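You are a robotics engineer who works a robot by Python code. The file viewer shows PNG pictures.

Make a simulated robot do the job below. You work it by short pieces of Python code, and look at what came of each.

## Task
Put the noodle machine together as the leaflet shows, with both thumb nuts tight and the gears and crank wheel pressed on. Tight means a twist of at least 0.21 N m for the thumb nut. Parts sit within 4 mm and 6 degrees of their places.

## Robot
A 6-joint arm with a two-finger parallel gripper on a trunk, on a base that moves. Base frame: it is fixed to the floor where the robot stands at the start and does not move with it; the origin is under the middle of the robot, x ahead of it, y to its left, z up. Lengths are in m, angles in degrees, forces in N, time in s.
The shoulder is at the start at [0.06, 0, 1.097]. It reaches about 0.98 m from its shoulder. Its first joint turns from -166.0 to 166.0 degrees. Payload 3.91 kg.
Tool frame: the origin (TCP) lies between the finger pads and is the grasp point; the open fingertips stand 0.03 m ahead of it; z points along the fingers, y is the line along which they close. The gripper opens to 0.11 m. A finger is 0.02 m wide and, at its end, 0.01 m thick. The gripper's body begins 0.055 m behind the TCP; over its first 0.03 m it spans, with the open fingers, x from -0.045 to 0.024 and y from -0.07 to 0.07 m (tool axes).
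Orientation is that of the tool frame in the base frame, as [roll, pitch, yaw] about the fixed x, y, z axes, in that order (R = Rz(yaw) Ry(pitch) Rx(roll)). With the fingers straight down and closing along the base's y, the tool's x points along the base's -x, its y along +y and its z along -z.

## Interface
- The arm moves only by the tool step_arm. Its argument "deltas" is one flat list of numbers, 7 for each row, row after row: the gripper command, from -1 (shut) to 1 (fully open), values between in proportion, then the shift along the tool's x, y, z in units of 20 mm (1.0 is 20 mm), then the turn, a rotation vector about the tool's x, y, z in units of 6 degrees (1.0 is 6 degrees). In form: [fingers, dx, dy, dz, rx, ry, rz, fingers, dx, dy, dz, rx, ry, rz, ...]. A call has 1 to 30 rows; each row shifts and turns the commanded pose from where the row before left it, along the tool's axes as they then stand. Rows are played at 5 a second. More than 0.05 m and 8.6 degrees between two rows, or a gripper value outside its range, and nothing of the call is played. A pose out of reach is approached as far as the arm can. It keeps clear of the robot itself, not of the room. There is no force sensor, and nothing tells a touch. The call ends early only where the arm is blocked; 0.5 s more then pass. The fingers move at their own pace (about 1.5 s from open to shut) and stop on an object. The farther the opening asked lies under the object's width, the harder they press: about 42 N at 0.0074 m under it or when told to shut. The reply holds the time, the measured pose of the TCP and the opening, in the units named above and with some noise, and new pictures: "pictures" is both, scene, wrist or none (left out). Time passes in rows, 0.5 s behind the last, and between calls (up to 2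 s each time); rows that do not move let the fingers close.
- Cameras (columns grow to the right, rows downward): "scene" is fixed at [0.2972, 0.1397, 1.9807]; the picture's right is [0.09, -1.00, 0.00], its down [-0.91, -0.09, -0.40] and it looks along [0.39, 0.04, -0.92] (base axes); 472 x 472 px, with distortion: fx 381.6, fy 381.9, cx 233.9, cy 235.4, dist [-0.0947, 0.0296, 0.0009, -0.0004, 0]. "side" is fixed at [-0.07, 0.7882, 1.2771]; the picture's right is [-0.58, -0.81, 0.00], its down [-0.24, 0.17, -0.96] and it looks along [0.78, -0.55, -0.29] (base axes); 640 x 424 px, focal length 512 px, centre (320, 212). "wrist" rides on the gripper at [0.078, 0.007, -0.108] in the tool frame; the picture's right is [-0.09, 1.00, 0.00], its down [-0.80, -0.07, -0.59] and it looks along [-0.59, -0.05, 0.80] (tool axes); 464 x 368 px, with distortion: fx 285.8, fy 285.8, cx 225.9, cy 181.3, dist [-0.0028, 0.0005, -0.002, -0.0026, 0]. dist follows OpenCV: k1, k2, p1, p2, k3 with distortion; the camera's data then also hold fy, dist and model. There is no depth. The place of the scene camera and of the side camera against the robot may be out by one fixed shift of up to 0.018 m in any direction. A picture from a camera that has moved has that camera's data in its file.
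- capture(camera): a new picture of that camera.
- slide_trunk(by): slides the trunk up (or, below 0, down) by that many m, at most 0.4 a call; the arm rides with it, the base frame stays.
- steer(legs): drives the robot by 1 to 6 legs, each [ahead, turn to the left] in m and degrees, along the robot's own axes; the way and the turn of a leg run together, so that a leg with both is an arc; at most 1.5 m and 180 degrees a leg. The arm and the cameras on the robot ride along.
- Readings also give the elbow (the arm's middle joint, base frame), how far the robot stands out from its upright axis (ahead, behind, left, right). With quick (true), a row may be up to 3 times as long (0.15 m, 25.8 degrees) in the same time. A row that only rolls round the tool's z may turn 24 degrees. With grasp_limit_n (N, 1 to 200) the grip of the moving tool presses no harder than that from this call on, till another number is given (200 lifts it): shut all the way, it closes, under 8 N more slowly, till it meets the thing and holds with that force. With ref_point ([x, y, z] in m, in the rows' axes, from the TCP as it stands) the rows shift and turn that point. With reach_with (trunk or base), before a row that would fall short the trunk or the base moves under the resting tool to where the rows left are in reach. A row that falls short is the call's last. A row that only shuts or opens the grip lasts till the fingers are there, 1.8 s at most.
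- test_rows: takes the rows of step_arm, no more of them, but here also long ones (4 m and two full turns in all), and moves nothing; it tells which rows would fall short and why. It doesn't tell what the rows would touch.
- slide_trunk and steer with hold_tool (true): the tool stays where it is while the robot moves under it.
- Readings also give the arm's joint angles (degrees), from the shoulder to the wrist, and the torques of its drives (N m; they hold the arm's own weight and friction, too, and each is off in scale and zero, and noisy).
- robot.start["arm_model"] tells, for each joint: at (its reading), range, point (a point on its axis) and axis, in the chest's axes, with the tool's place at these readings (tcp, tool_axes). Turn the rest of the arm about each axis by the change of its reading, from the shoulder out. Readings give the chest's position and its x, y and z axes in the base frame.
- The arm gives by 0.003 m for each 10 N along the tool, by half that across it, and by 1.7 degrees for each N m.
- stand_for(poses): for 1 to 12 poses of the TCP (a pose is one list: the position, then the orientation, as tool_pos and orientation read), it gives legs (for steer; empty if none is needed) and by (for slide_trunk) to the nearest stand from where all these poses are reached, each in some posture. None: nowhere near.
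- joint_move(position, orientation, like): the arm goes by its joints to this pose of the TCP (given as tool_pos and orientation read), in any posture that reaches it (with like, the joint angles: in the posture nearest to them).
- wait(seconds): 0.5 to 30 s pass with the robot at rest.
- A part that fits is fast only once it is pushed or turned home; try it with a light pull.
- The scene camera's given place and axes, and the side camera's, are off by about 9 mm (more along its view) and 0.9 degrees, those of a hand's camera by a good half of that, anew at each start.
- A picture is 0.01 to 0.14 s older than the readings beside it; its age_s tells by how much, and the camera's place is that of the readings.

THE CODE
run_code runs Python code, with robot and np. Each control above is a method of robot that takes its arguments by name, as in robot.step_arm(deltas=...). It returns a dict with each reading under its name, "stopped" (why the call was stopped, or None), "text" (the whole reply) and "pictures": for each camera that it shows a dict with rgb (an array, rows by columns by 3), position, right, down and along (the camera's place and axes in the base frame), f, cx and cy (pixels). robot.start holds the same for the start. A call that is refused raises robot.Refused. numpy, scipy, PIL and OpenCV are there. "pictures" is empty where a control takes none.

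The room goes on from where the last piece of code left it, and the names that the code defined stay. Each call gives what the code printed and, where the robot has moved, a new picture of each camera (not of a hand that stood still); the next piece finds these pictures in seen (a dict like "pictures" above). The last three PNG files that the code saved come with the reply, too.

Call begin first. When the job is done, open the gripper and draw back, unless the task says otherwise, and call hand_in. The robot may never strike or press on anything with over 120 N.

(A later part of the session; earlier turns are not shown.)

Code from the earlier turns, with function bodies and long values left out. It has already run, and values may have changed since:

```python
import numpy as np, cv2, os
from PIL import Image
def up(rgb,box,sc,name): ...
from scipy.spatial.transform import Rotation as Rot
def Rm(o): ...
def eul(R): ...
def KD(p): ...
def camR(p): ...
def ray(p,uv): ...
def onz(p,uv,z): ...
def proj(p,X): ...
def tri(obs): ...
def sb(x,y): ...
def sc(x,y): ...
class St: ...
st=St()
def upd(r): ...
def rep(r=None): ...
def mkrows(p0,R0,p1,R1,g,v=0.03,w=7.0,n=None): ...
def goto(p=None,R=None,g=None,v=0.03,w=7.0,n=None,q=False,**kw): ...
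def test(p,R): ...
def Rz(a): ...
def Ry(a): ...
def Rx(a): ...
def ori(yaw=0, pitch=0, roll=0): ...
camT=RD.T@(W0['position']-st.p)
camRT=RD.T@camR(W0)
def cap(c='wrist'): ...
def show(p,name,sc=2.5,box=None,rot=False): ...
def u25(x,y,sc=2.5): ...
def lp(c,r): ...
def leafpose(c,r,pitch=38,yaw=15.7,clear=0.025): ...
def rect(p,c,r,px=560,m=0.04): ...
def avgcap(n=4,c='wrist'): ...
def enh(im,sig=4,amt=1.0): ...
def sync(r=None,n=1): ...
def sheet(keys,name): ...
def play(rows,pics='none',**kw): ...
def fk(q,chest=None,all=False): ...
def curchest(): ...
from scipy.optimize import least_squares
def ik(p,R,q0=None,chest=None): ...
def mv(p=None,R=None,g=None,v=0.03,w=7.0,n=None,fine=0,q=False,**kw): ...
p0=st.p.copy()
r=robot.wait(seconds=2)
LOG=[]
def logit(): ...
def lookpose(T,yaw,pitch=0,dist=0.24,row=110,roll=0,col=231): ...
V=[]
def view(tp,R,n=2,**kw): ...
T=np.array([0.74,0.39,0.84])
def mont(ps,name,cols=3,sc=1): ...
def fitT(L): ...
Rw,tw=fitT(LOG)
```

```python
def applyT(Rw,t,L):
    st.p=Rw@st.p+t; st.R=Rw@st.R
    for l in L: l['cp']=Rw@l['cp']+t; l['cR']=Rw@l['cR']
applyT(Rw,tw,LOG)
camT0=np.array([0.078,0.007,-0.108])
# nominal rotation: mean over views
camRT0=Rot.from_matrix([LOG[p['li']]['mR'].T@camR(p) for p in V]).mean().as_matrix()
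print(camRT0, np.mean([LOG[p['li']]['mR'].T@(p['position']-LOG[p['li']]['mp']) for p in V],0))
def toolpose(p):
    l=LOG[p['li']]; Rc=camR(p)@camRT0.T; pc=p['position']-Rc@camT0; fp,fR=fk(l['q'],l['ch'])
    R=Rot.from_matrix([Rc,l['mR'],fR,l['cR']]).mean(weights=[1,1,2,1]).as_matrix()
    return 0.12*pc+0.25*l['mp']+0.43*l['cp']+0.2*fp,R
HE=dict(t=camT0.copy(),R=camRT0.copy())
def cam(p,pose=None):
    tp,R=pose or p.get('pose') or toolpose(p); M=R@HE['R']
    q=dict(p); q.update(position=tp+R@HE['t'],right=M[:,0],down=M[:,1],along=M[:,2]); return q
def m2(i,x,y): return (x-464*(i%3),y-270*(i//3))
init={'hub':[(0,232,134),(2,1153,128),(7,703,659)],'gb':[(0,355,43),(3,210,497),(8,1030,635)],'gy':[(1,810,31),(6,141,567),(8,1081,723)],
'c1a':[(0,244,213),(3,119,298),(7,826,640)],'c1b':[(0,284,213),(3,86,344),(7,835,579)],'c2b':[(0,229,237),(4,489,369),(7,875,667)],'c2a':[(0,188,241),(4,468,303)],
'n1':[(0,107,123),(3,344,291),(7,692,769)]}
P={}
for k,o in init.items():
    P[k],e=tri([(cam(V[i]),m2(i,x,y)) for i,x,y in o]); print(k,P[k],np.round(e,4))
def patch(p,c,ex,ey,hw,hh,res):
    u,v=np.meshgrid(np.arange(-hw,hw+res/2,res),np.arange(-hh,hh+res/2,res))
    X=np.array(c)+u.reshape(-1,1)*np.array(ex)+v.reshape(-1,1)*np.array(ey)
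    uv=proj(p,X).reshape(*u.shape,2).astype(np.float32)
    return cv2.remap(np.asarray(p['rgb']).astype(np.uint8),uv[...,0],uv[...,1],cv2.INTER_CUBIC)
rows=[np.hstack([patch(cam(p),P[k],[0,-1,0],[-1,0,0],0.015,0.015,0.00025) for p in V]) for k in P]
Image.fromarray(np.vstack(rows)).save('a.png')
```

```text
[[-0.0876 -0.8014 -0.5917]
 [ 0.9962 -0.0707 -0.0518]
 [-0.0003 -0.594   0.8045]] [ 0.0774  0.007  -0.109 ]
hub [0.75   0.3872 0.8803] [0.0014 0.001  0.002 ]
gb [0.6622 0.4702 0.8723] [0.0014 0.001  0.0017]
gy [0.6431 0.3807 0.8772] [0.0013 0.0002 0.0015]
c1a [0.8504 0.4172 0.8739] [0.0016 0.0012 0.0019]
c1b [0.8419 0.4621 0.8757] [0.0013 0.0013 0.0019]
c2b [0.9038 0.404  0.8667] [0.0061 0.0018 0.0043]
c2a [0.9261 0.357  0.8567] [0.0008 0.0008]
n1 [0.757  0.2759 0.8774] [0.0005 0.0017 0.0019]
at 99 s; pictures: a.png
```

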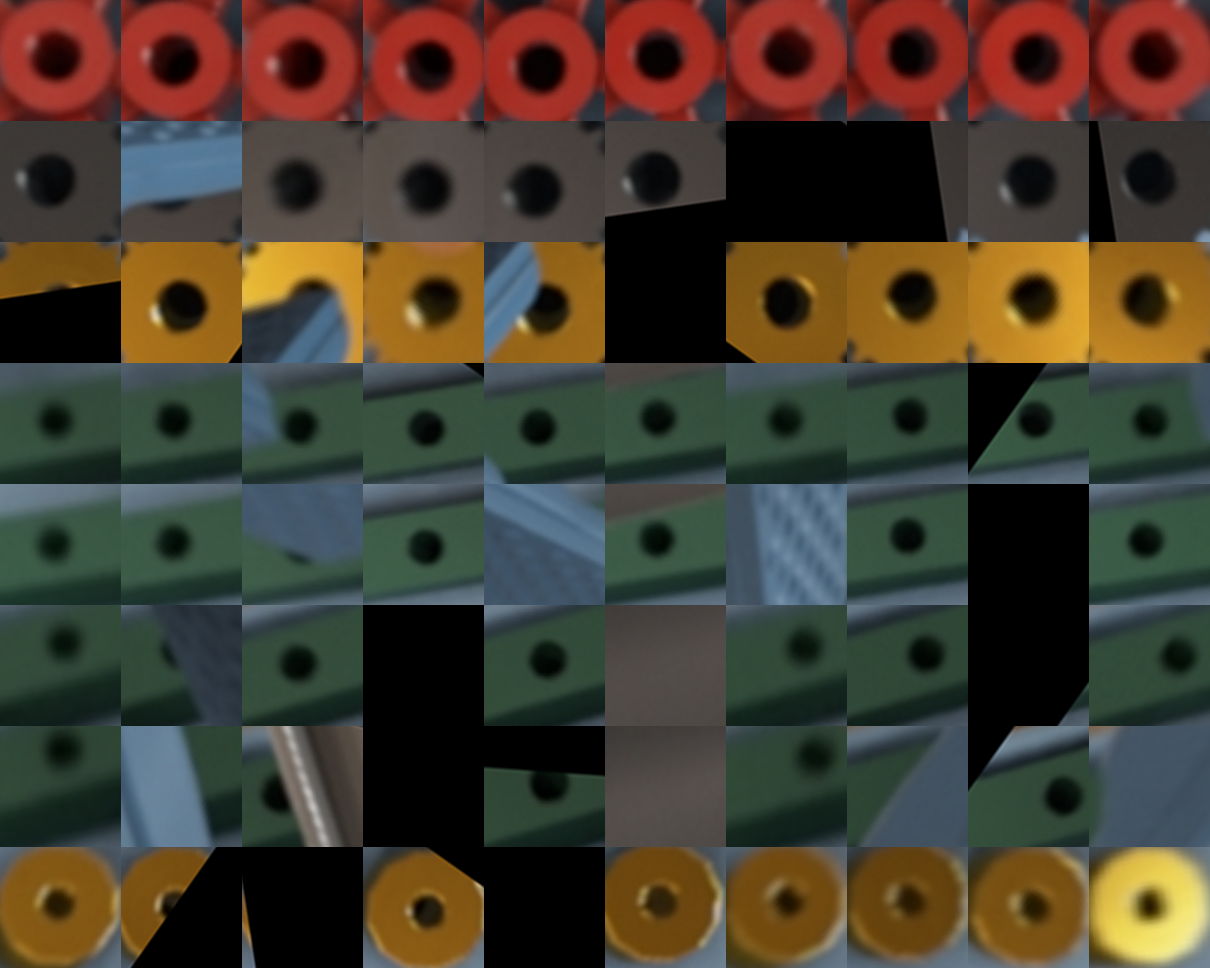

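```python
valid={'hub':range(10),'gb':[0,2,3,4,5,8,9],'gy':[1,3,6,7,8,9],'c1a':[0,1,2,3,4,5,6,7,8,9],'c1b':[0,1,3,5,7,9],'c2b':[0,2,4,6,7,9],'c2a':[0,6,8],'n1':[0,3,5,6,7,8,9]}
rad={'hub':.0063,'gb':.0063,'gy':.0063,'n1':.0042}
def findhole(pc,X,r,search=0.008,res=0.0002,ex=(0,-1,0),ey=(-1,0,0)):
    hw=search+r*1.7
    im=patch(pc,X,ex,ey,hw,hw,res).astype(np.float32); g=im.max(2)
    n=int(r*1.6/res); yy,xx=np.mgrid[-n:n+1,-n:n+1]; rr=np.hypot(xx,yy)*res
    t=cv2.GaussianBlur((rr>r).astype(np.float32),(0,0),0.0007/res); mask=(rr<r*1.55).astype(np.float32)
    m=cv2.matchTemplate(g,t,cv2.TM_CCOEFF_NORMED,mask=mask); m=np.nan_to_num(m,nan=-1,posinf=-1,neginf=-1)
    j,i=np.unravel_index(m.argmax(),m.shape)
    return np.array(X)+((i+n)*res-hw)*np.array(ex)+((j+n)*res-hw)*np.array(ey),m.max()
OBS=[]
for k in P:
    for i in valid[k]:
        pc=cam(V[i]); X,sc_=findhole(pc,P[k],rad.get(k,0.0043),search=0.011 if k.startswith('c2') else 0.005)
        if sc_>0.75: OBS.append((i,k,proj(pc,X)[0],1.0 if k!='n1' else 0.6))
        else: print('rej',k,i,sc_)
def BA(OBS,P,sp=0.0005,sr=0.12,he=True,verbose=True):
    vi=sorted({o[0] for o in OBS}); ks=sorted({o[1] for o in OBS}); T0={i:toolpose(V[i]) for i in vi}
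    he0=np.r_[HE['t']-camT0,Rot.from_matrix(camRT0.T@HE['R']).as_rotvec()]
    x0=np.r_[he0,np.concatenate([P[k] for k in ks]),np.zeros(6*len(vi))]
    K,D=KD(V[0]); byv={i:[o for o in OBS if o[0]==i] for i in vi}
    def un(x):
        h=x[:6] if he else he0
        return camT0+h[:3],camRT0@Rot.from_rotvec(h[3:6]).as_matrix(),dict(zip(ks,x[6:6+3*len(ks)].reshape(-1,3))),x[6+3*len(ks):].reshape(-1,6)
    def f(x):
        t,R,Q,d=un(x); o=[]
        for j,i in enumerate(vi):
            tp=T0[i][0]+d[j,:3]; tR=Rot.from_rotvec(d[j,3:]).as_matrix()@T0[i][1]
            c=(np.array([Q[b[1]] for b in byv[i]])-(tp+tR@t))@(tR@R)
            uv=cv2.projectPoints(c,np.zeros(3),np.zeros(3),K,D)[0][:,0]
            o.append(((uv-np.array([b[2] for b in byv[i]]))*np.array([b[3] for b in byv[i]])[:,None]/0.3).ravel())
        o.append((d[:,:3]/sp).ravel()); o.append((np.degrees(d[:,3:])/sr).ravel()); o.append(x[:3]/0.004); o.append(np.degrees(x[3:6])/0.5)
        return np.concatenate(o)
    o=least_squares(f,x0,x_scale=0.001,loss='soft_l1',f_scale=2.0); t,R,Q,d=un(o.x)
    cov=np.linalg.inv(o.jac.T@o.jac); sd=np.sqrt(np.diag(cov))
    rs=o.fun[:2*len(OBS)]*0.3
    print('px rms',rs.std(),'HE dt',o.x[:3]*1e3,'+-',sd[:3]*1e3,'dR',np.degrees(o.x[3:6]),'+-',np.degrees(sd[3:6]))
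    print('pose dev rms mm',d[:,:3].std(0)*1e3,'deg',np.degrees(d[:,3:]).std(0))
    if verbose:
        for j,k in enumerate(ks): print(k,Q[k],np.round(sd[6+3*j:9+3*j]*1e3,2))
    oo=[b for i in vi for b in byv[i]]
    for b,e in zip(oo,rs.reshape(-1,2)):
        if np.linalg.norm(e)>1.0: print('big',b[0],b[1],e)
    HE['t']=t;HE['R']=R; P.update(Q)
    for j,i in enumerate(vi): V[i]['pose']=(T0[i][0]+d[j,:3],Rot.from_rotvec(d[j,3:]).as_matrix()@T0[i][1])
BA(OBS,P)
```

```text
px rms 0.10489508201100967 HE dt [ 0.1719 -2.9766  5.1125] +- [1.1821 0.5961 2.8928] dR [-0.1228  0.3834  0.0421] +- [0.098  0.1839 0.3225]
pose dev rms mm [0.1893 0.2185 0.3693] deg [0.0269 0.0383 0.0704]
c1a [0.8493 0.4169 0.8718] [1.09 0.75 1.38]
c1b [0.8419 0.4623 0.8718] [1.11 0.99 1.39]
c2a [0.9134 0.3562 0.8708] [1.83 1.17 1.63]
c2b [0.899  0.4007 0.8717] [1.59 1.01 1.42]
gb [0.6632 0.4693 0.8709] [0.96 0.99 1.35]
gy [0.6425 0.3791 0.87  ] [1.05 0.69 1.37]
hub [0.7499 0.3867 0.8786] [0.22 0.21 1.35]
n1 [0.7569 0.2763 0.875 ] [0.77 1.2  1.48]
at 99 s; pictures: none, as the robot has not moved
```

```python
camT=HE['t'].copy(); camRT=HE['R'].copy()
goto(st.p+[0,0,0.13]); logit()
goto([0.62,0.25,1.16],ori(14,-20)); logit()
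FI=[]
for g in [1,0.5,0,-0.5,-0.9]:
    r=goto(g=g,n=1,q=True); r=goto(n=2,q=True); p=avgcap(3); p['w']=r['width']; FI.append(p); print(g,r['width'])
goto(g=1,n=1)
ims=[cv2.resize(p['rgb'][100:270,:],None,fx=3,fy=3,interpolation=cv2.INTER_CUBIC) for p in (FI[0],FI[2],FI[4])]
Image.fromarray(np.vstack(ims)).save('a.png')
nV=len(V)
T=np.array([0.70,-0.005,1.0])
for yaw,pitch,dist in [(6,0,0.25),(6,20,0.27),(-40,0,0.25),(-84,15,0.27),(-84,-15,0.24),(-130,-10,0.27),(6,-25,0.25),(50,0,0.26),(96,-15,0.25),(96,10,0.27)]:
    tp,R=lookpose(T,yaw,pitch,dist); q,e=ik(tp,R); print(yaw,tp,round(e,2))
    if e<0.1 and tp[2]>1.10: view(tp,R)
mont(V[nV:],'b.png')
```

```text
t 100.7 pos [0.7312, 0.4404, 1.1415] ori [179.8, 4.9, 103.7] w 0.1097 err mm [ 2.2 -1.2 -0.3] deg [0.3 0.1 0.2] stop None
t 104.0 pos [0.6198, 0.2493, 1.1602] ori [-180.0, -20.2, -165.8] w 0.1097 err mm [-0.2 -0.7  0.2] deg [-0.   0.2  0.2] stop None
1 0.1097
0.5 0.0832
0 0.0549
-0.5 0.028
-0.9 0.006
t 111.8 pos [0.6201, 0.249, 1.1609] ori [-179.9, -20.3, -165.8] w 0.1097 err mm [ 0.1 -1.   0.9] deg [-0.2  0.3  0.2] stop None
6 [ 0.6824 -0.0085  1.1279] 0.0
t 114.2 pos [0.6812, -0.0104, 1.1282] ori [179.9, 0.0, -173.7] w 0.1097 err mm [-1.2 -1.9  0.3] deg [0.1 0.  0.3] stop None
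6 [ 0.6265 -0.0142  1.1288] 0.0
t 115.3 pos [0.6263, -0.0135, 1.1305] ori [-179.8, 20.0, -174.0] w 0.1097 err mm [-0.2  0.7  1.7] deg [-0.2 -0.  -0.1] stop None
-40 [0.6853 0.0052 1.1279] 0.0
t 117.3 pos [0.6855, 0.0038, 1.1286] ori [-179.9, 0.2, 139.8] w 0.1097 err mm [ 0.2 -1.4  0.7] deg [-0.2 -0.1 -0.2] stop None
-84 [0.692  0.057  1.1348] 0.0
t 119.2 pos [0.6926, 0.0563, 1.1351] ori [-179.9, 15.3, 95.9] w 0.1097 err mm [ 0.6 -0.7  0.3] deg [-0.3  0.1 -0.1] stop None
-84 [ 0.7    -0.0223  1.1183] 0.0
t 120.7 pos [0.6993, -0.0219, 1.1192] ori [179.8, -15.0, 96.0] w 0.1097 err mm [-0.7  0.4  0.9] deg [ 0.  -0.2 -0.1] stop None
-130 [ 0.6987 -0.0043  1.1486] 0.0
t 122.5 pos [0.6974, -0.0046, 1.15] ori [179.8, -10.2, 50.1] w 0.1097 err mm [-1.3 -0.3  1.4] deg [ 0.  -0.3  0.1] stop None
6 [ 0.7379 -0.0027  1.1235] 0.0
t 126.9 pos [0.7382, -0.0038, 1.1245] ori [-180.0, -24.8, -173.8] w 0.1097 err mm [ 0.3 -1.1  1. ] deg [ 0.  -0.2  0.2] stop None
50 [ 0.6873 -0.0226  1.1372] 0.0
t 129.0 pos [0.6878, -0.0232, 1.1384] ori [-179.9, 0.0, -130.1] w 0.1097 err mm [ 0.5 -0.6  1.2] deg [-0.1 -0.1 -0.1] stop None
96 [0.7    0.011  1.1282] 0.0
t 130.8 pos [0.7002, 0.0101, 1.1288] ori [179.8, -15.4, -83.8] w 0.1097 err mm [ 0.2 -0.9  0.6] deg [-0.4  0.1  0.1] stop None
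96 [ 0.7068 -0.0551  1.1397] 0.0
t 132.2 pos [0.7072, -0.0545, 1.1409] ori [-179.9, 9.8, -83.9] w 0.1097 err mm [0.4 0.6 1.2] deg [-0.2 -0.1  0.1] stop None
at 132 s; pictures: scene, wrist, side, a.png, b.png
```

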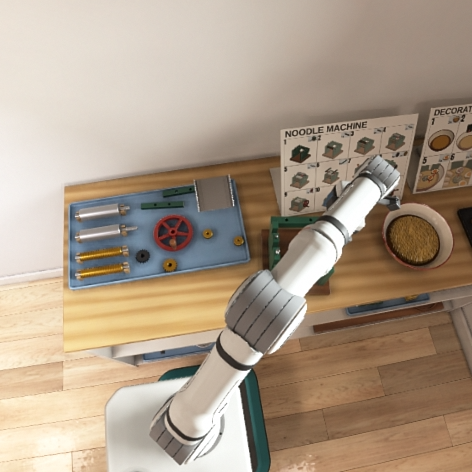

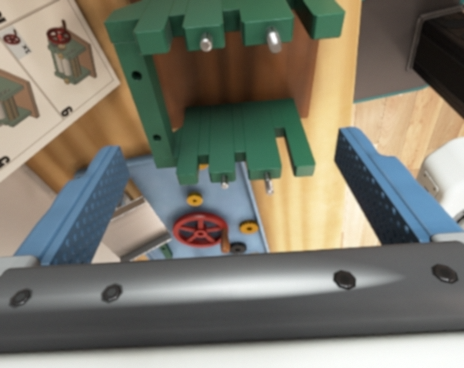

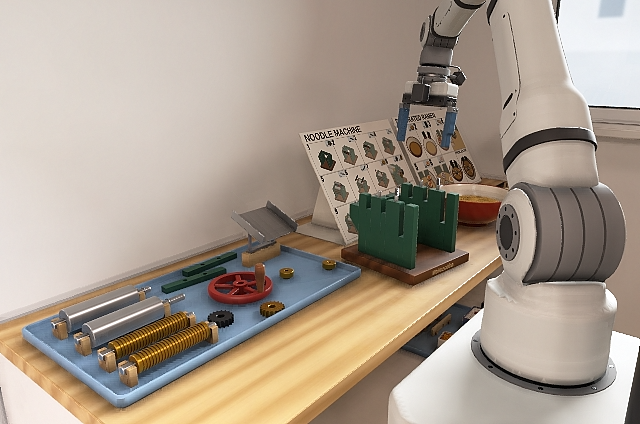

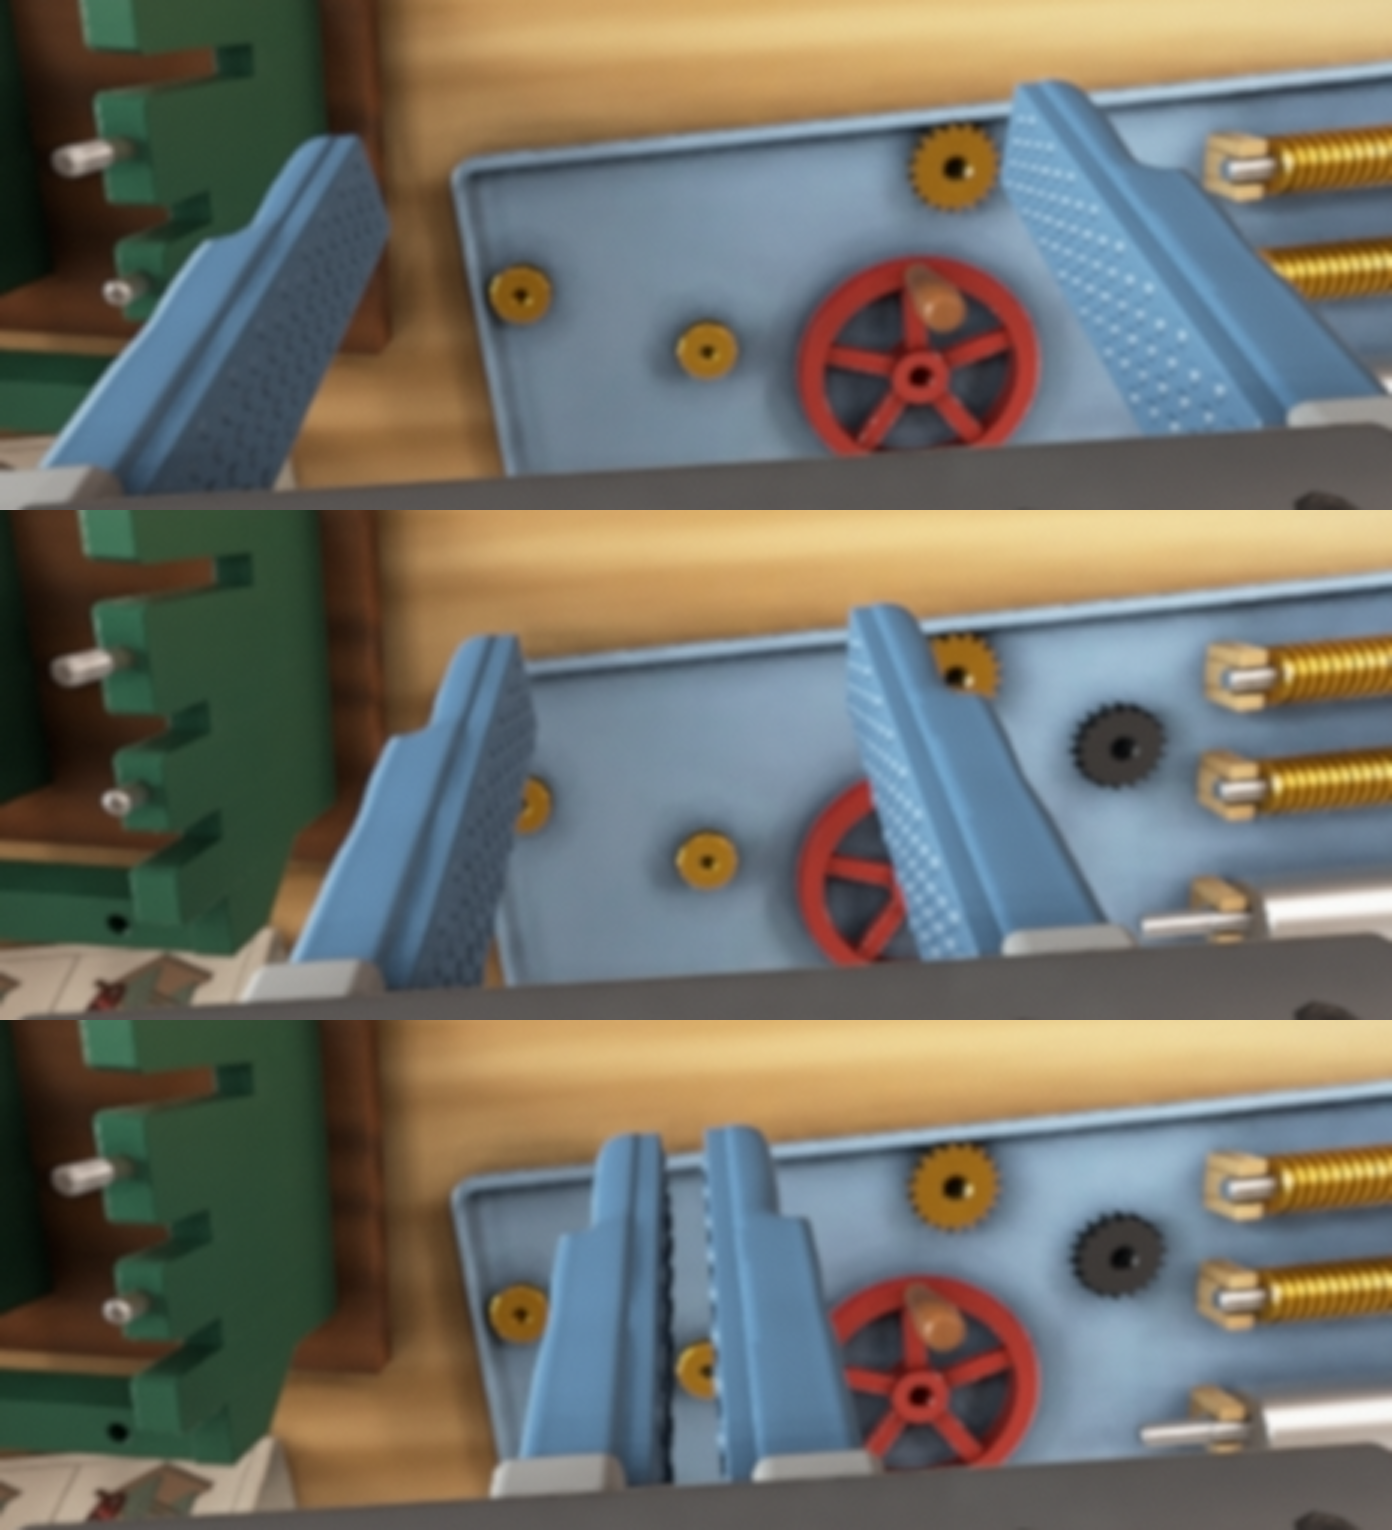

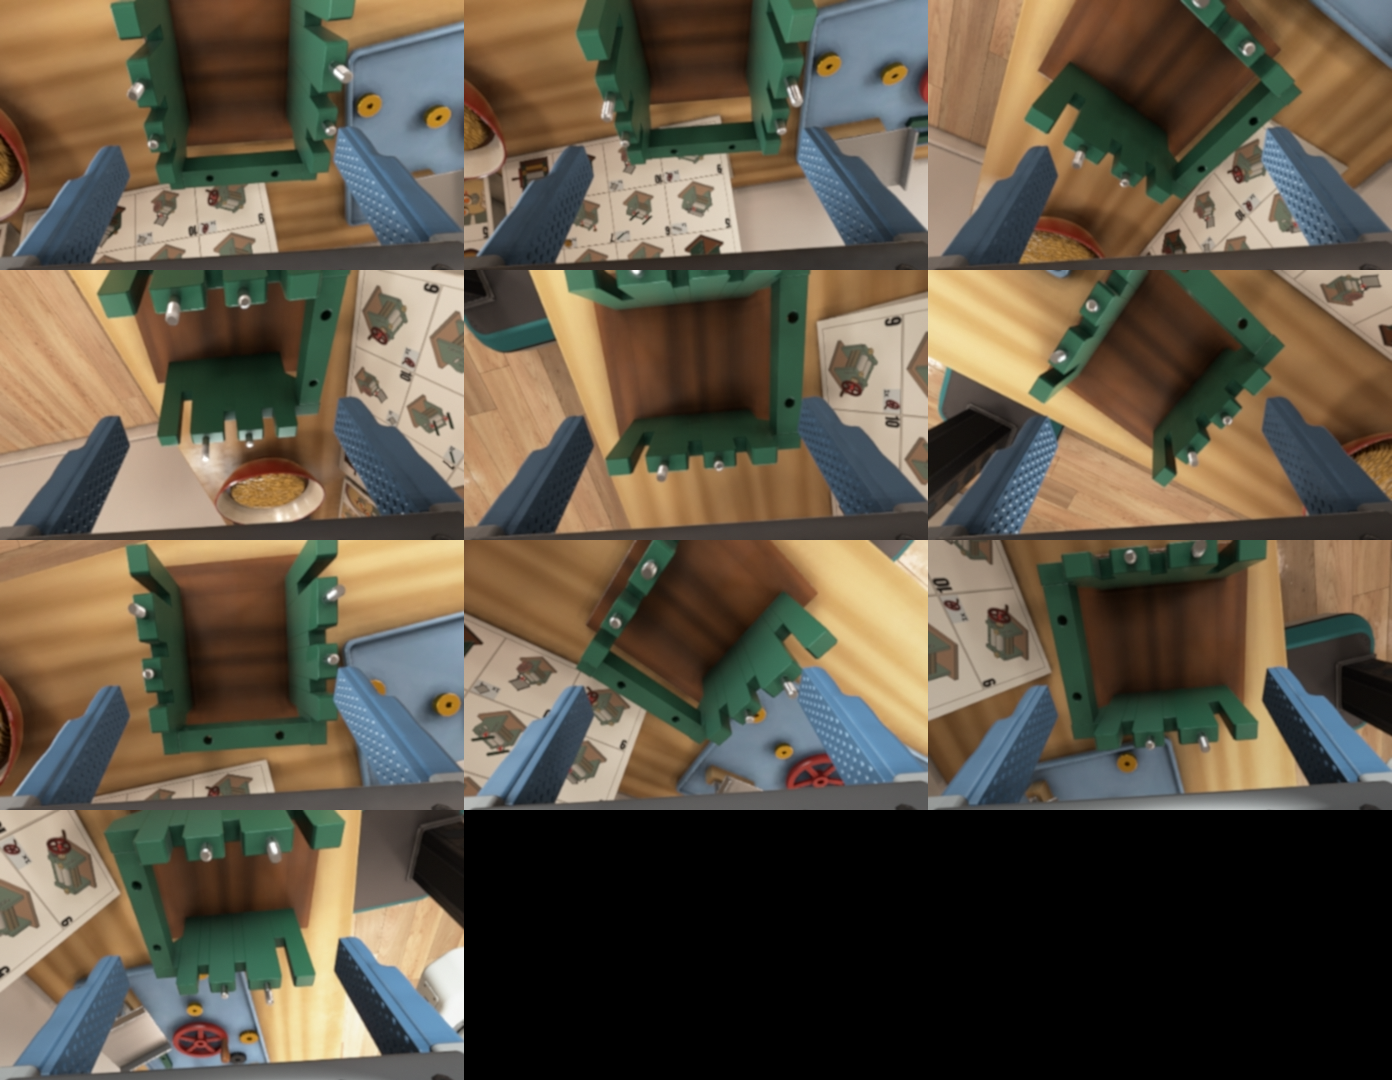

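```python
init={'bhL':[(0,275,174),(3,326,315),(6,279,735),(8,1077,695)],'bhR':[(0,209,177),(3,313,383),(6,207,740),(8,1062,620)],'n2':[(0,370,105),(1,828,66),(8,1127,763)]}
for k,o in init.items():
    P[k],e=tri([(cam(V[nV+i]),m2(i,x,y)) for i,x,y in o]); print(k,P[k],np.round(e,4))
rad.update(n2=.0042,bhL=.004,bhR=.004)
valid2={'bhL':range(10),'bhR':range(10),'n2':[0,1,8],'n1':[0,1,6,7,9],'hub':[9],'gy':[9]}
for k in valid2:
    for i in valid2[k]:
        pc=cam(V[nV+i]); X,sc_=findhole(pc,P[k],rad.get(k,0.0043),search=0.005)
        if sc_>0.75: OBS.append((nV+i,k,proj(pc,X)[0],1.0 if k[0]!='n' else 0.6))
        else: print('rej',k,i,sc_)
BA(OBS,P)
def toolcam():
    return dict(V[0],position=HE['t'],right=HE['R'][:,0],down=HE['R'][:,1],along=HE['R'][:,2])
tc=toolcam()
for w,pts in [(0.1097,[(358,137),(389,222),(1017,86),(1001,180)]),(0.0549,[(518,126),(537,212),(851,98),(848,190)]),(0.006,[(660,115),(706,109)])]:
    print(w,[onz(tc,((x+.5)/3-.5,(y+.5)/3-.5+100),0.03) for x,y in pts])
```

```text
bhL [0.7789 0.0439 0.9789] [0.0011 0.0003 0.0003 0.0009]
bhR [ 0.7866 -0.0265  0.978 ] [0.0007 0.0003 0.0004 0.0007]
n2 [0.7418 0.1792 0.8725] [0.0018 0.0012 0.0006]
rej bhL 5 0.346526
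px rms 0.10311053267110647 HE dt [-0.2221 -2.7391  6.9568] +- [0.4774 0.3669 1.1583] dR [-0.2124  0.3423  0.1196] +- [0.0743 0.0749 0.0795]
pose dev rms mm [0.179  0.2013 0.2766] deg [0.0317 0.0365 0.051 ]
bhL [0.7781 0.0435 0.9796] [0.4  0.27 0.78]
bhR [ 0.7854 -0.0261  0.9797] [0.42 0.28 0.8 ]
c1a [0.8488 0.4166 0.8714] [0.42 0.28 1.02]
c1b [0.8415 0.4617 0.8714] [0.45 0.36 1.04]
c2a [0.9123 0.3562 0.8705] [0.81 0.46 1.31]
c2b [0.8982 0.4004 0.8713] [0.62 0.33 1.08]
gb [0.6637 0.469  0.8705] [0.35 0.39 1.  ]
gy [0.643  0.3793 0.8696] [0.38 0.28 1.02]
hub [0.7499 0.3867 0.8781] [0.2  0.21 0.97]
n1 [0.7566 0.277  0.8746] [0.26 0.32 1.04]
n2 [0.7419 0.1777 0.8755] [1.01 1.31 2.18]
0.1097 [array([ 0.0088, -0.0566,  0.03  ]), array([-0.0093, -0.0564,  0.03  ]), array([0.0085, 0.0563, 0.03  ]), array([-0.0102,  0.0562,  0.03  ])]
0.0549 [array([ 0.0085, -0.0286,  0.03  ]), array([-0.0095, -0.0287,  0.03  ]), array([0.0088, 0.0285, 0.03  ]), array([-0.0098,  0.0286,  0.03  ])]
0.006 [array([ 0.0084, -0.0041,  0.03  ]), array([0.0089, 0.0039, 0.03  ])]
at 132 s; pictures: none, as the robot has not moved
```

```python
camT=HE['t'].copy(); camRT=HE['R'].copy()
FO=(P['bhL']+P['bhR'])/2; FO[2]=0; Fyaw=6.0
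def F(u,v,z): return FO+Rz(Fyaw)@np.array([u,v,z],float)
def Fi(X): return Rz(Fyaw).T@(np.array(X)-FO)
from PIL import ImageDraw
def gridpatch(pc,o,ex,ey,xr,yr,res=0.0002,step=0.01,gain=1.6,label=''):
    xs=np.arange(xr[0],xr[1],res*np.sign(xr[1]-xr[0])); ys=np.arange(yr[0],yr[1],res*np.sign(yr[1]-yr[0]))
    u,v=np.meshgrid(xs,ys); X=np.array(o)+u.reshape(-1,1)*np.array(ex)+v.reshape(-1,1)*np.array(ey)
    uv=proj(pc,X).reshape(*u.shape,2).astype(np.float32)
    im=cv2.remap(np.asarray(pc['rgb']).astype(np.uint8),uv[...,0],uv[...,1],cv2.INTER_CUBIC)
    im=(np.clip(im/255.,0,1)**(1/gain)*255).astype(np.uint8)
    I=Image.fromarray(im); d=ImageDraw.Draw(I)
    gx=[k*step for k in range(int(np.ceil(min(xr)/step)),int(np.floor(max(xr)/step))+1)]; gy=[k*step for k in range(int(np.ceil(min(yr)/step)),int(np.floor(max(yr)/step))+1)]
    for x in gx:
        i=abs(x-xr[0])/res; d.text((i+2,0),str(round(x*1000)),fill=(255,255,0))
        for y in gy:
            j=abs(y-yr[0])/res; d.line([(i-2,j),(i+2,j)],fill=(255,0,255)); d.line([(i,j-2),(i,j+2)],fill=(255,0,255))
    for y in gy: d.text((0,abs(y-yr[0])/res-5),str(round(y*1000)),fill=(255,255,0))
    if label: d.text((30,14),label,fill=(0,255,255))
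    return np.asarray(I)
def stack(ims,name,cols=1):
    h=max(i.shape[0] for i in ims); w=max(i.shape[1] for i in ims)
    ims=[np.pad(i,((0,h-i.shape[0]+3),(0,w-i.shape[1]+3),(0,0))) for i in ims]
    while len(ims)%cols: ims.append(ims[0]*0)
    Image.fromarray(np.vstack([np.hstack(ims[i:i+cols]) for i in range(0,len(ims),cols)])).save(name)
Fu=Rz(Fyaw)[:,0];Fv=Rz(Fyaw)[:,1];Z=np.array([0,0,1.])
init={'studL':[(0,345,77),(1,797,100),(3,173,318),(6,339,591)],'studR':[(0,134,93),(1,607,113),(6,133,608),(9,275,855)],'pinL':[(0,331,131),(3,244,301),(6,333,659),(2,1248,48)],'pinR':[(0,153,146),(6,148,674),(9,206,855),(7,615,622)]}
for k,o in init.items():
    P[k],e=tri([(cam(V[nV+i]),m2(i,x,y)) for i,x,y in o]); print(k,Fi(P[k]),np.round(e,4))
stack([gridpatch(cam(V[nV+i]),F(0,0,1.0),Fu,Fv,(-0.17,0.02),(0.095,-0.095),res=0.0003,label=str(i)) for i in (0,6,3,9)],'a.png',2)
```

```text
studL [-0.1146  0.072   1.0352] [0.     0.0002 0.0002 0.0003]
studR [-0.1152 -0.0718  1.0332] [0.0003 0.0007 0.001  0.0002]
pinL [-0.0691  0.0723  1.023 ] [0.0005 0.0002 0.0004 0.0005]
pinR [-0.0685 -0.0716  1.0233] [0.001  0.0003 0.0005 0.0008]
at 132 s; pictures: a.png
```

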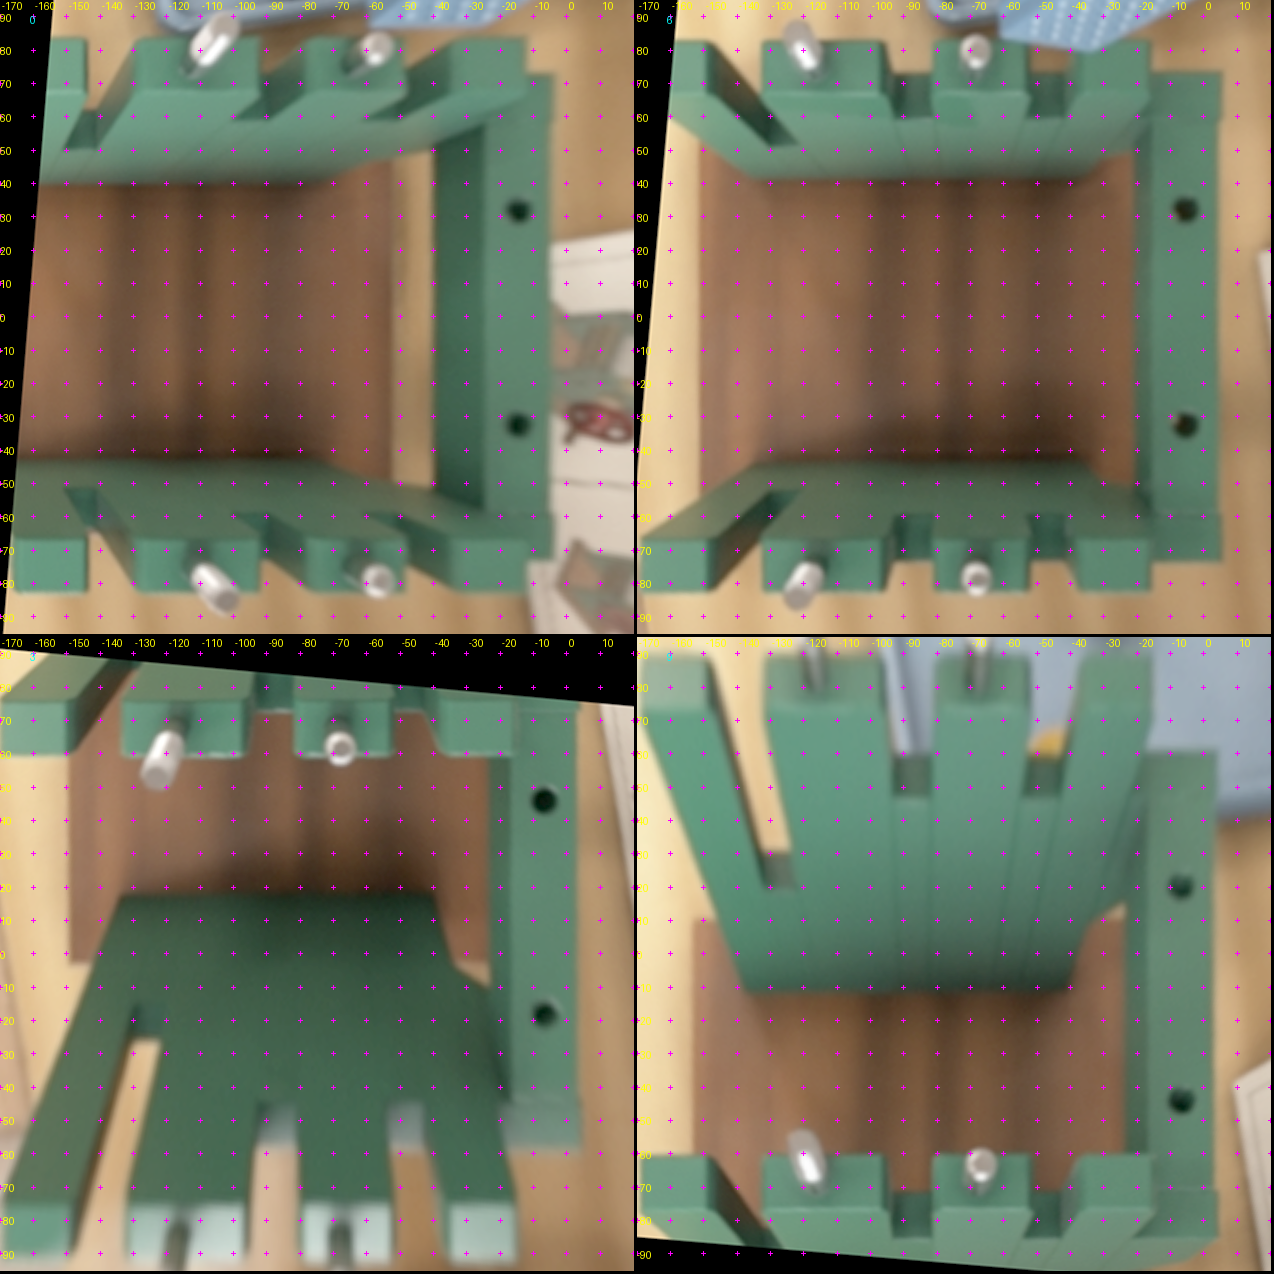

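```python
stack([gridpatch(cam(V[nV+i]),F(0,0,1.008),Fu,Fv,(-0.17,0.02),(0.09,0.05),res=0.00015,label=str(i)) for i in (6,3)]+[gridpatch(cam(V[nV+i]),F(0,0,1.008),Fu,Fv,(-0.17,0.02),(-0.05,-0.09),res=0.00015,label=str(i)) for i in (6,9)],'a.png',1)
stack([gridpatch(cam(V[nV+9]),F(0,0.064,0),Fu,Z,(-0.17,0.02),(1.04,0.93),res=0.00016),gridpatch(cam(V[nV+3]),F(0,-0.064,0),Fu,Z,(-0.17,0.02),(1.04,0.93),res=0.00016)],'b.png')
```

```text
at 132 s; pictures: a.png, b.png
```

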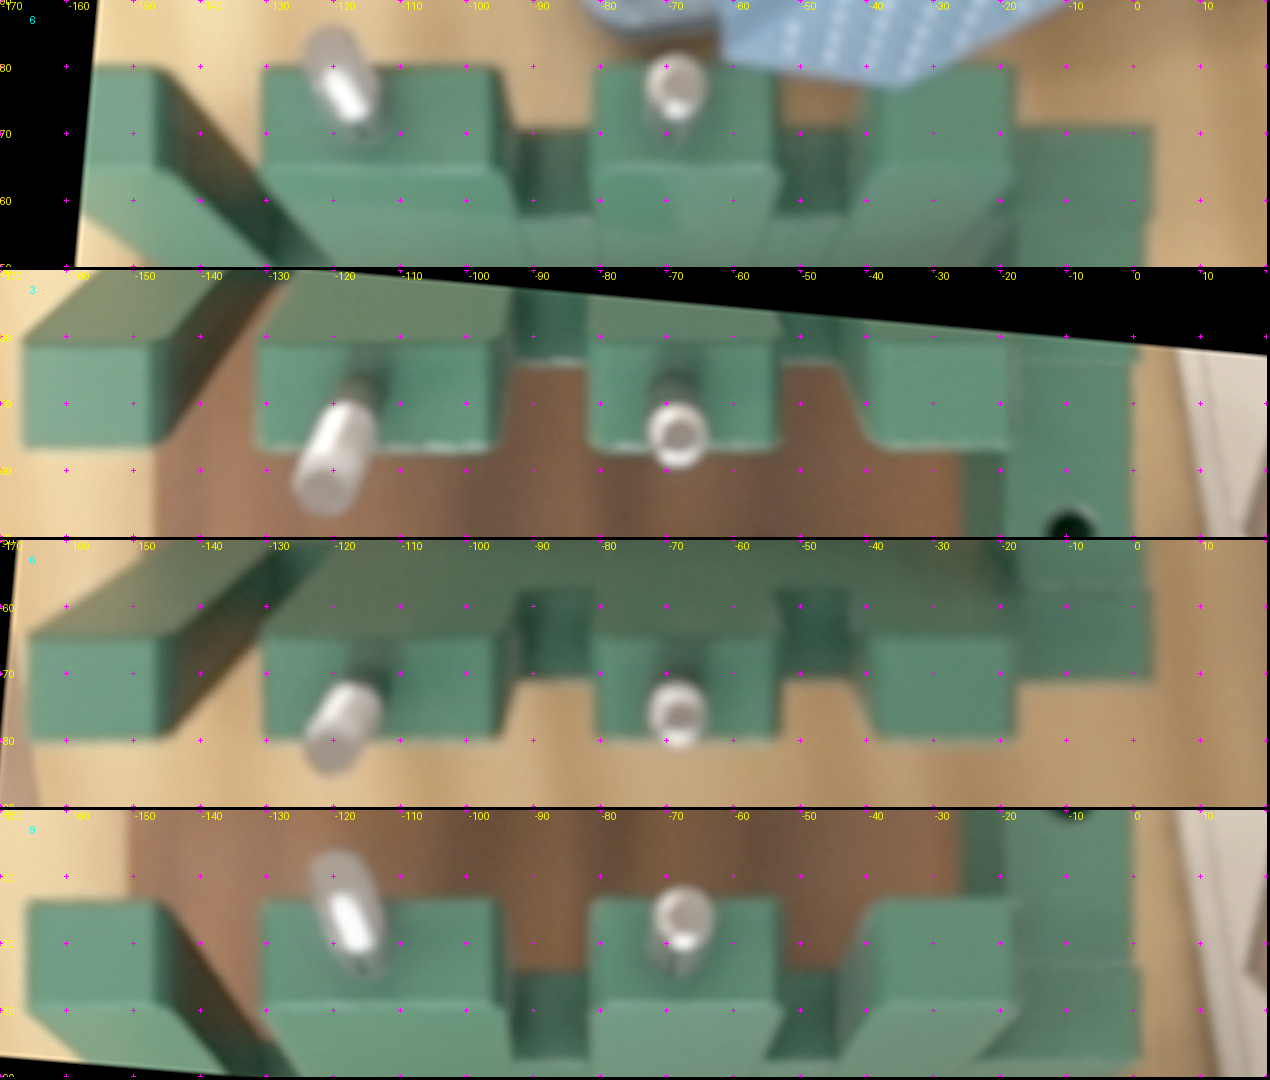

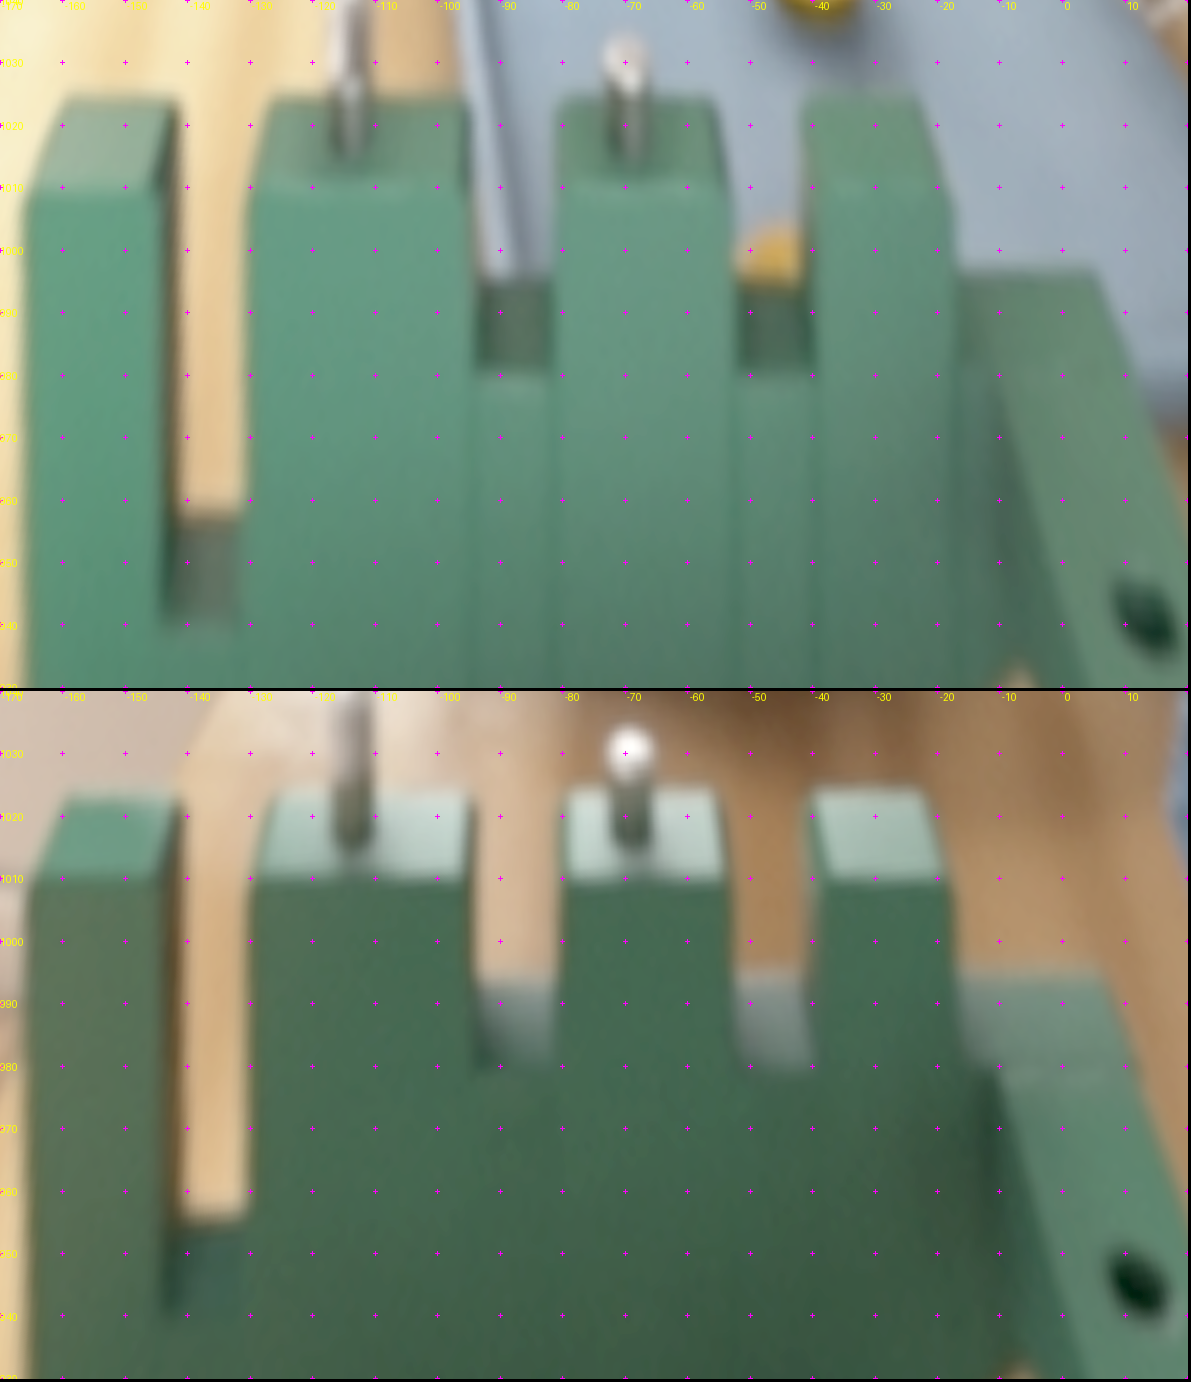

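```python
goto([0.66,0.1,1.18],ori(60,0)); logit()
goto([0.68,0.5,1.12],ori(14,-10)); logit()
nR=len(V)
for T,yaw,pitch,dist in [([0.63,0.6,0.87],14,-20,0.25),([0.76,0.63,0.87],14,-15,0.25),([0.76,0.63,0.87],-76,-20,0.25),([0.63,0.6,0.87],-76,-20,0.25),([0.68,0.61,0.87],-76,15,0.3),([0.68,0.61,0.87],14,20,0.28),([0.63,0.6,0.87],104,-15,0.25),([0.76,0.63,0.87],104,-10,0.26),([0.68,0.61,0.87],104,20,0.3)]:
    tp,R=lookpose(T,yaw,pitch,dist); q,e=ik(tp,R); print(yaw,tp,round(e,2))
    if e<0.1 and tp[2]>0.985: view(tp,R)
mont(V[nR:],'b.png')
```

```text
t 133.9 pos [0.6562, 0.102, 1.182] ori [-179.8, -0.1, -120.1] w 0.1097 err mm [-3.8  2.   2. ] deg [-0.2 -0.1 -0.1] stop None
t 137.2 pos [0.6784, 0.4988, 1.1204] ori [-179.8, -10.1, -166.3] w 0.1097 err mm [-1.6 -1.2  0.4] deg [-0.2  0.  -0.3] stop None
14 [0.6565 0.6048 0.9982] 0.0
t 138.9 pos [0.6577, 0.6032, 0.9978] ori [-180.0, -20.0, -166.1] w 0.1097 err mm [ 1.2 -1.6 -0.4] deg [-0.  -0.  -0.1] stop None
14 [0.7756 0.632  1.    ] 0.0
t 140.4 pos [0.7747, 0.6322, 0.9993] ori [180.0, -15.1, -166.1] w 0.1097 err mm [-0.9  0.2 -0.7] deg [-0.   0.1 -0.1] stop None
-76 [0.7648 0.6035 0.9982] 0.0
t 143.3 pos [0.7633, 0.6025, 0.9982] ori [179.9, -20.0, 104.0] w 0.1097 err mm [-1.5 -1.   0. ] deg [ 0.  -0.1 -0. ] stop None
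-76 [0.6348 0.5735 0.9982] 0.0
t 144.8 pos [0.634, 0.5696, 0.9985] ori [-179.9, -20.0, 104.1] w 0.1097 err mm [-0.8 -3.9  0.3] deg [-0.   0.1  0.1] stop None
-76 [0.6589 0.6893 1.03  ] 0.0
t 146.2 pos [0.6578, 0.6885, 1.0295] ori [-179.6, 15.0, 103.9] w 0.1097 err mm [-1.1 -0.8 -0.5] deg [-0.1  0.4 -0.2] stop None
14 [0.6007 0.5887 1.0075] 0.0
t 149.2 pos [0.5986, 0.5879, 1.007] ori [179.9, 19.8, -166.0] w 0.1097 err mm [-2.1 -0.8 -0.5] deg [0.  0.2 0. ] stop None
104 [0.628  0.6156 1.    ] 0.0
t 152.4 pos [0.6251, 0.614, 1.0009] ori [179.9, -15.0, -75.9] w 0.1097 err mm [-2.9 -1.6  0.9] deg [-0.   0.1  0.1] stop None
104 [0.7612 0.6323 1.0106] 0.0
t 153.9 pos [0.7598, 0.63, 1.0127] ori [-180.0, -10.1, -76.0] w 0.1097 err mm [-1.4 -2.3  2.1] deg [-0.1 -0.  -0. ] stop None
104 [0.7044 0.5175 1.0222] 0.0
t 155.4 pos [0.7038, 0.5168, 1.0222] ori [180.0, 20.0, -76.2] w 0.1097 err mm [-0.6 -0.7  0. ] deg [ 0.  -0.  -0.2] stop None
at 155 s; pictures: scene, wrist, side, b.png
```

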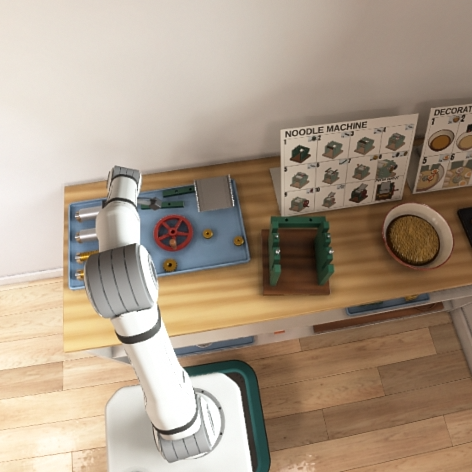

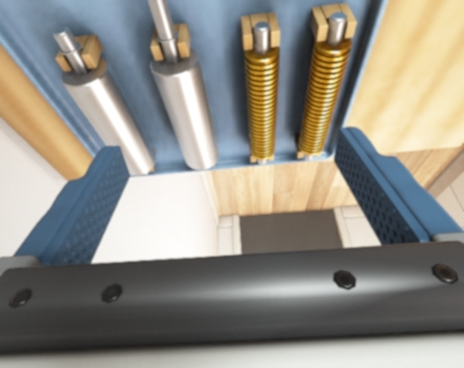

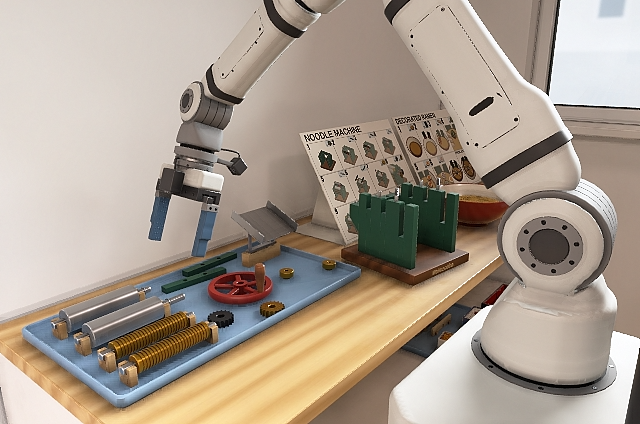

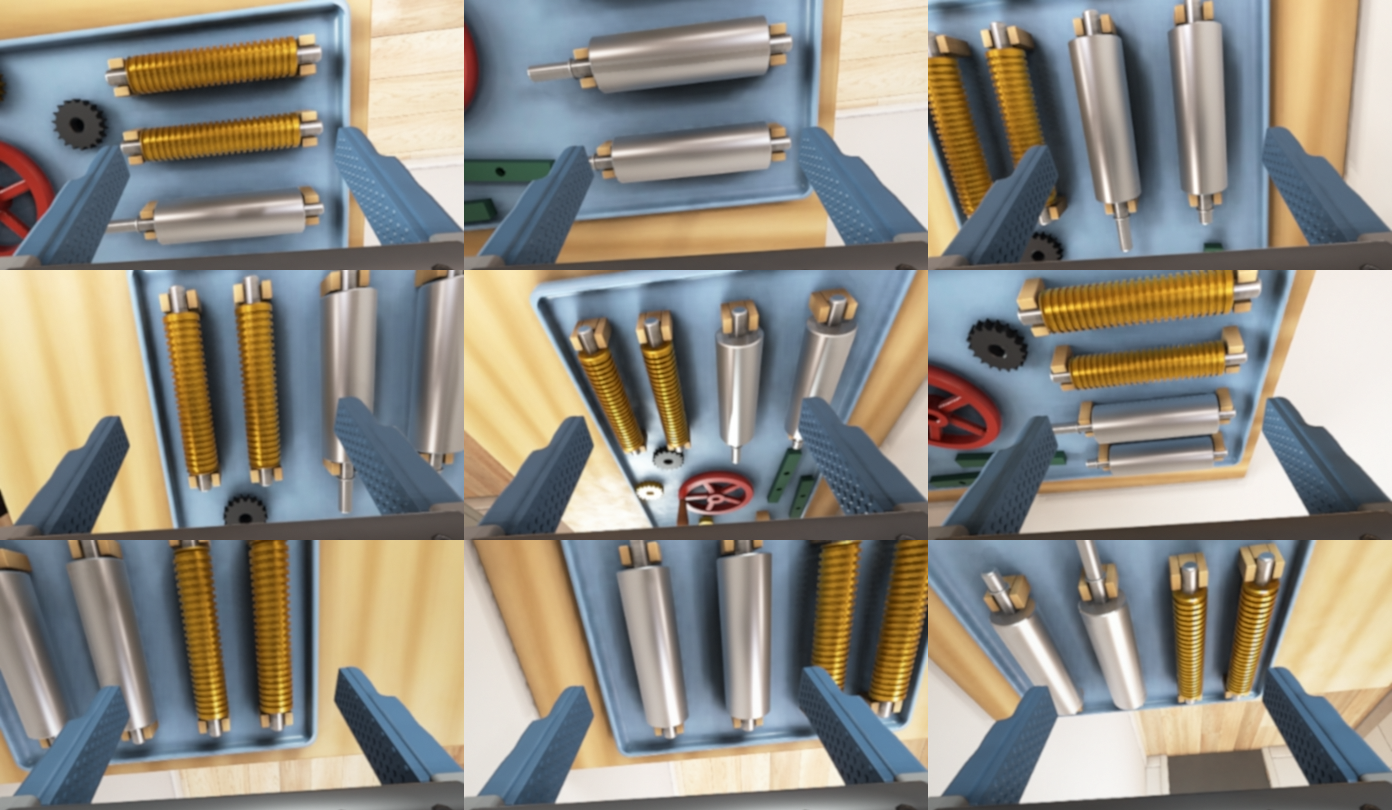

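```python
for a,b in [(0,11),(11,24),(24,len(LOG)),(0,len(LOG))]: Rw,tw=fitT(LOG[a:b])
applyT(Rw,tw,LOG)
init={'cuA_L':[(0,320,52),(3,177,290),(4,590,334),(5,1257,289)],'cuB_L':[(0,321,129),(3,252,281),(4,655,326),(5,1246,359)],'cuA_R':[(0,106,78),(3,205,487),(8,1266,560),(5,1020,318)],'cuB_R':[(0,122,150),(3,267,484),(8,1190,567)],
'rl_L':[(1,792,43),(2,1091,14),(4,740,313),(0,324,209)],'rl_R':[(1,528,74),(2,1126,249),(3,346,511),(4,736,460)],'rs_L':[(1,790,145),(4,836,299),(7,672,736)],'rs_R':[(2,1206,221),(8,989,576),(5,1086,465)]}
for k,o in init.items():
    P[k],e=tri([(cam(V[nR+i]),m2(i,x,y)) for i,x,y in o]); print(k,P[k],np.round(e,4))
for k in ['cuA','cuB','rl','rs']:
    d=P[k+'_L']-P[k+'_R']; print(k,np.linalg.norm(d),np.degrees(np.arctan2(d[1],d[0]))-90)
```

```text
rot [ 0. -0. -0.] shift [ 0. -0. -0.] rms mm [0.5507 0.6593 0.7301] deg [0.141  0.1149 0.2314]
rot [-0.108  -0.0532 -0.0216] shift [-0.2226 -0.3862  0.862 ] rms mm [1.3188 0.9948 0.5257] deg [0.1889 0.1353 0.1564]
rot [-0.0449  0.0603 -0.0411] shift [-1.1443 -1.3663  0.1682] rms mm [1.0177 1.0666 0.7968] deg [0.0718 0.1266 0.124 ]
rot [-0.0707  0.0032  0.029 ] shift [-0.4217 -0.5495  0.379 ] rms mm [1.1331 1.0641 0.7026] deg [0.1553 0.1368 0.1829]
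cuA_L [0.5795 0.6558 0.8864] [0.0029 0.0007 0.004  0.0018]
cuB_L [0.6325 0.671  0.8876] [0.0015 0.0018 0.0025 0.0023]
cuA_R [0.6215 0.5015 0.886 ] [0.0017 0.0021 0.0008 0.0011]
cuB_R [0.6751 0.5154 0.8861] [0.0008 0.0006 0.0008]
rl_L [0.6989 0.6905 0.888 ] [0.0006 0.0023 0.0005 0.002 ]
rl_R [0.7509 0.5014 0.8856] [0.0018 0.0011 0.0007 0.0008]
rs_L [0.7697 0.7105 0.8861] [0.0029 0.0013 0.0016]
rs_R [0.8161 0.5413 0.8864] [0.0011 0.001  0.0019]
cuA 0.1599030289722025 15.223766873370025
cuB 0.1613268481241364 15.315679050730111
rl 0.19609660145094934 15.377639479892338
rs 0.1754183716730423 15.34348477040706
at 155 s; pictures: none, as the robot has not moved
```

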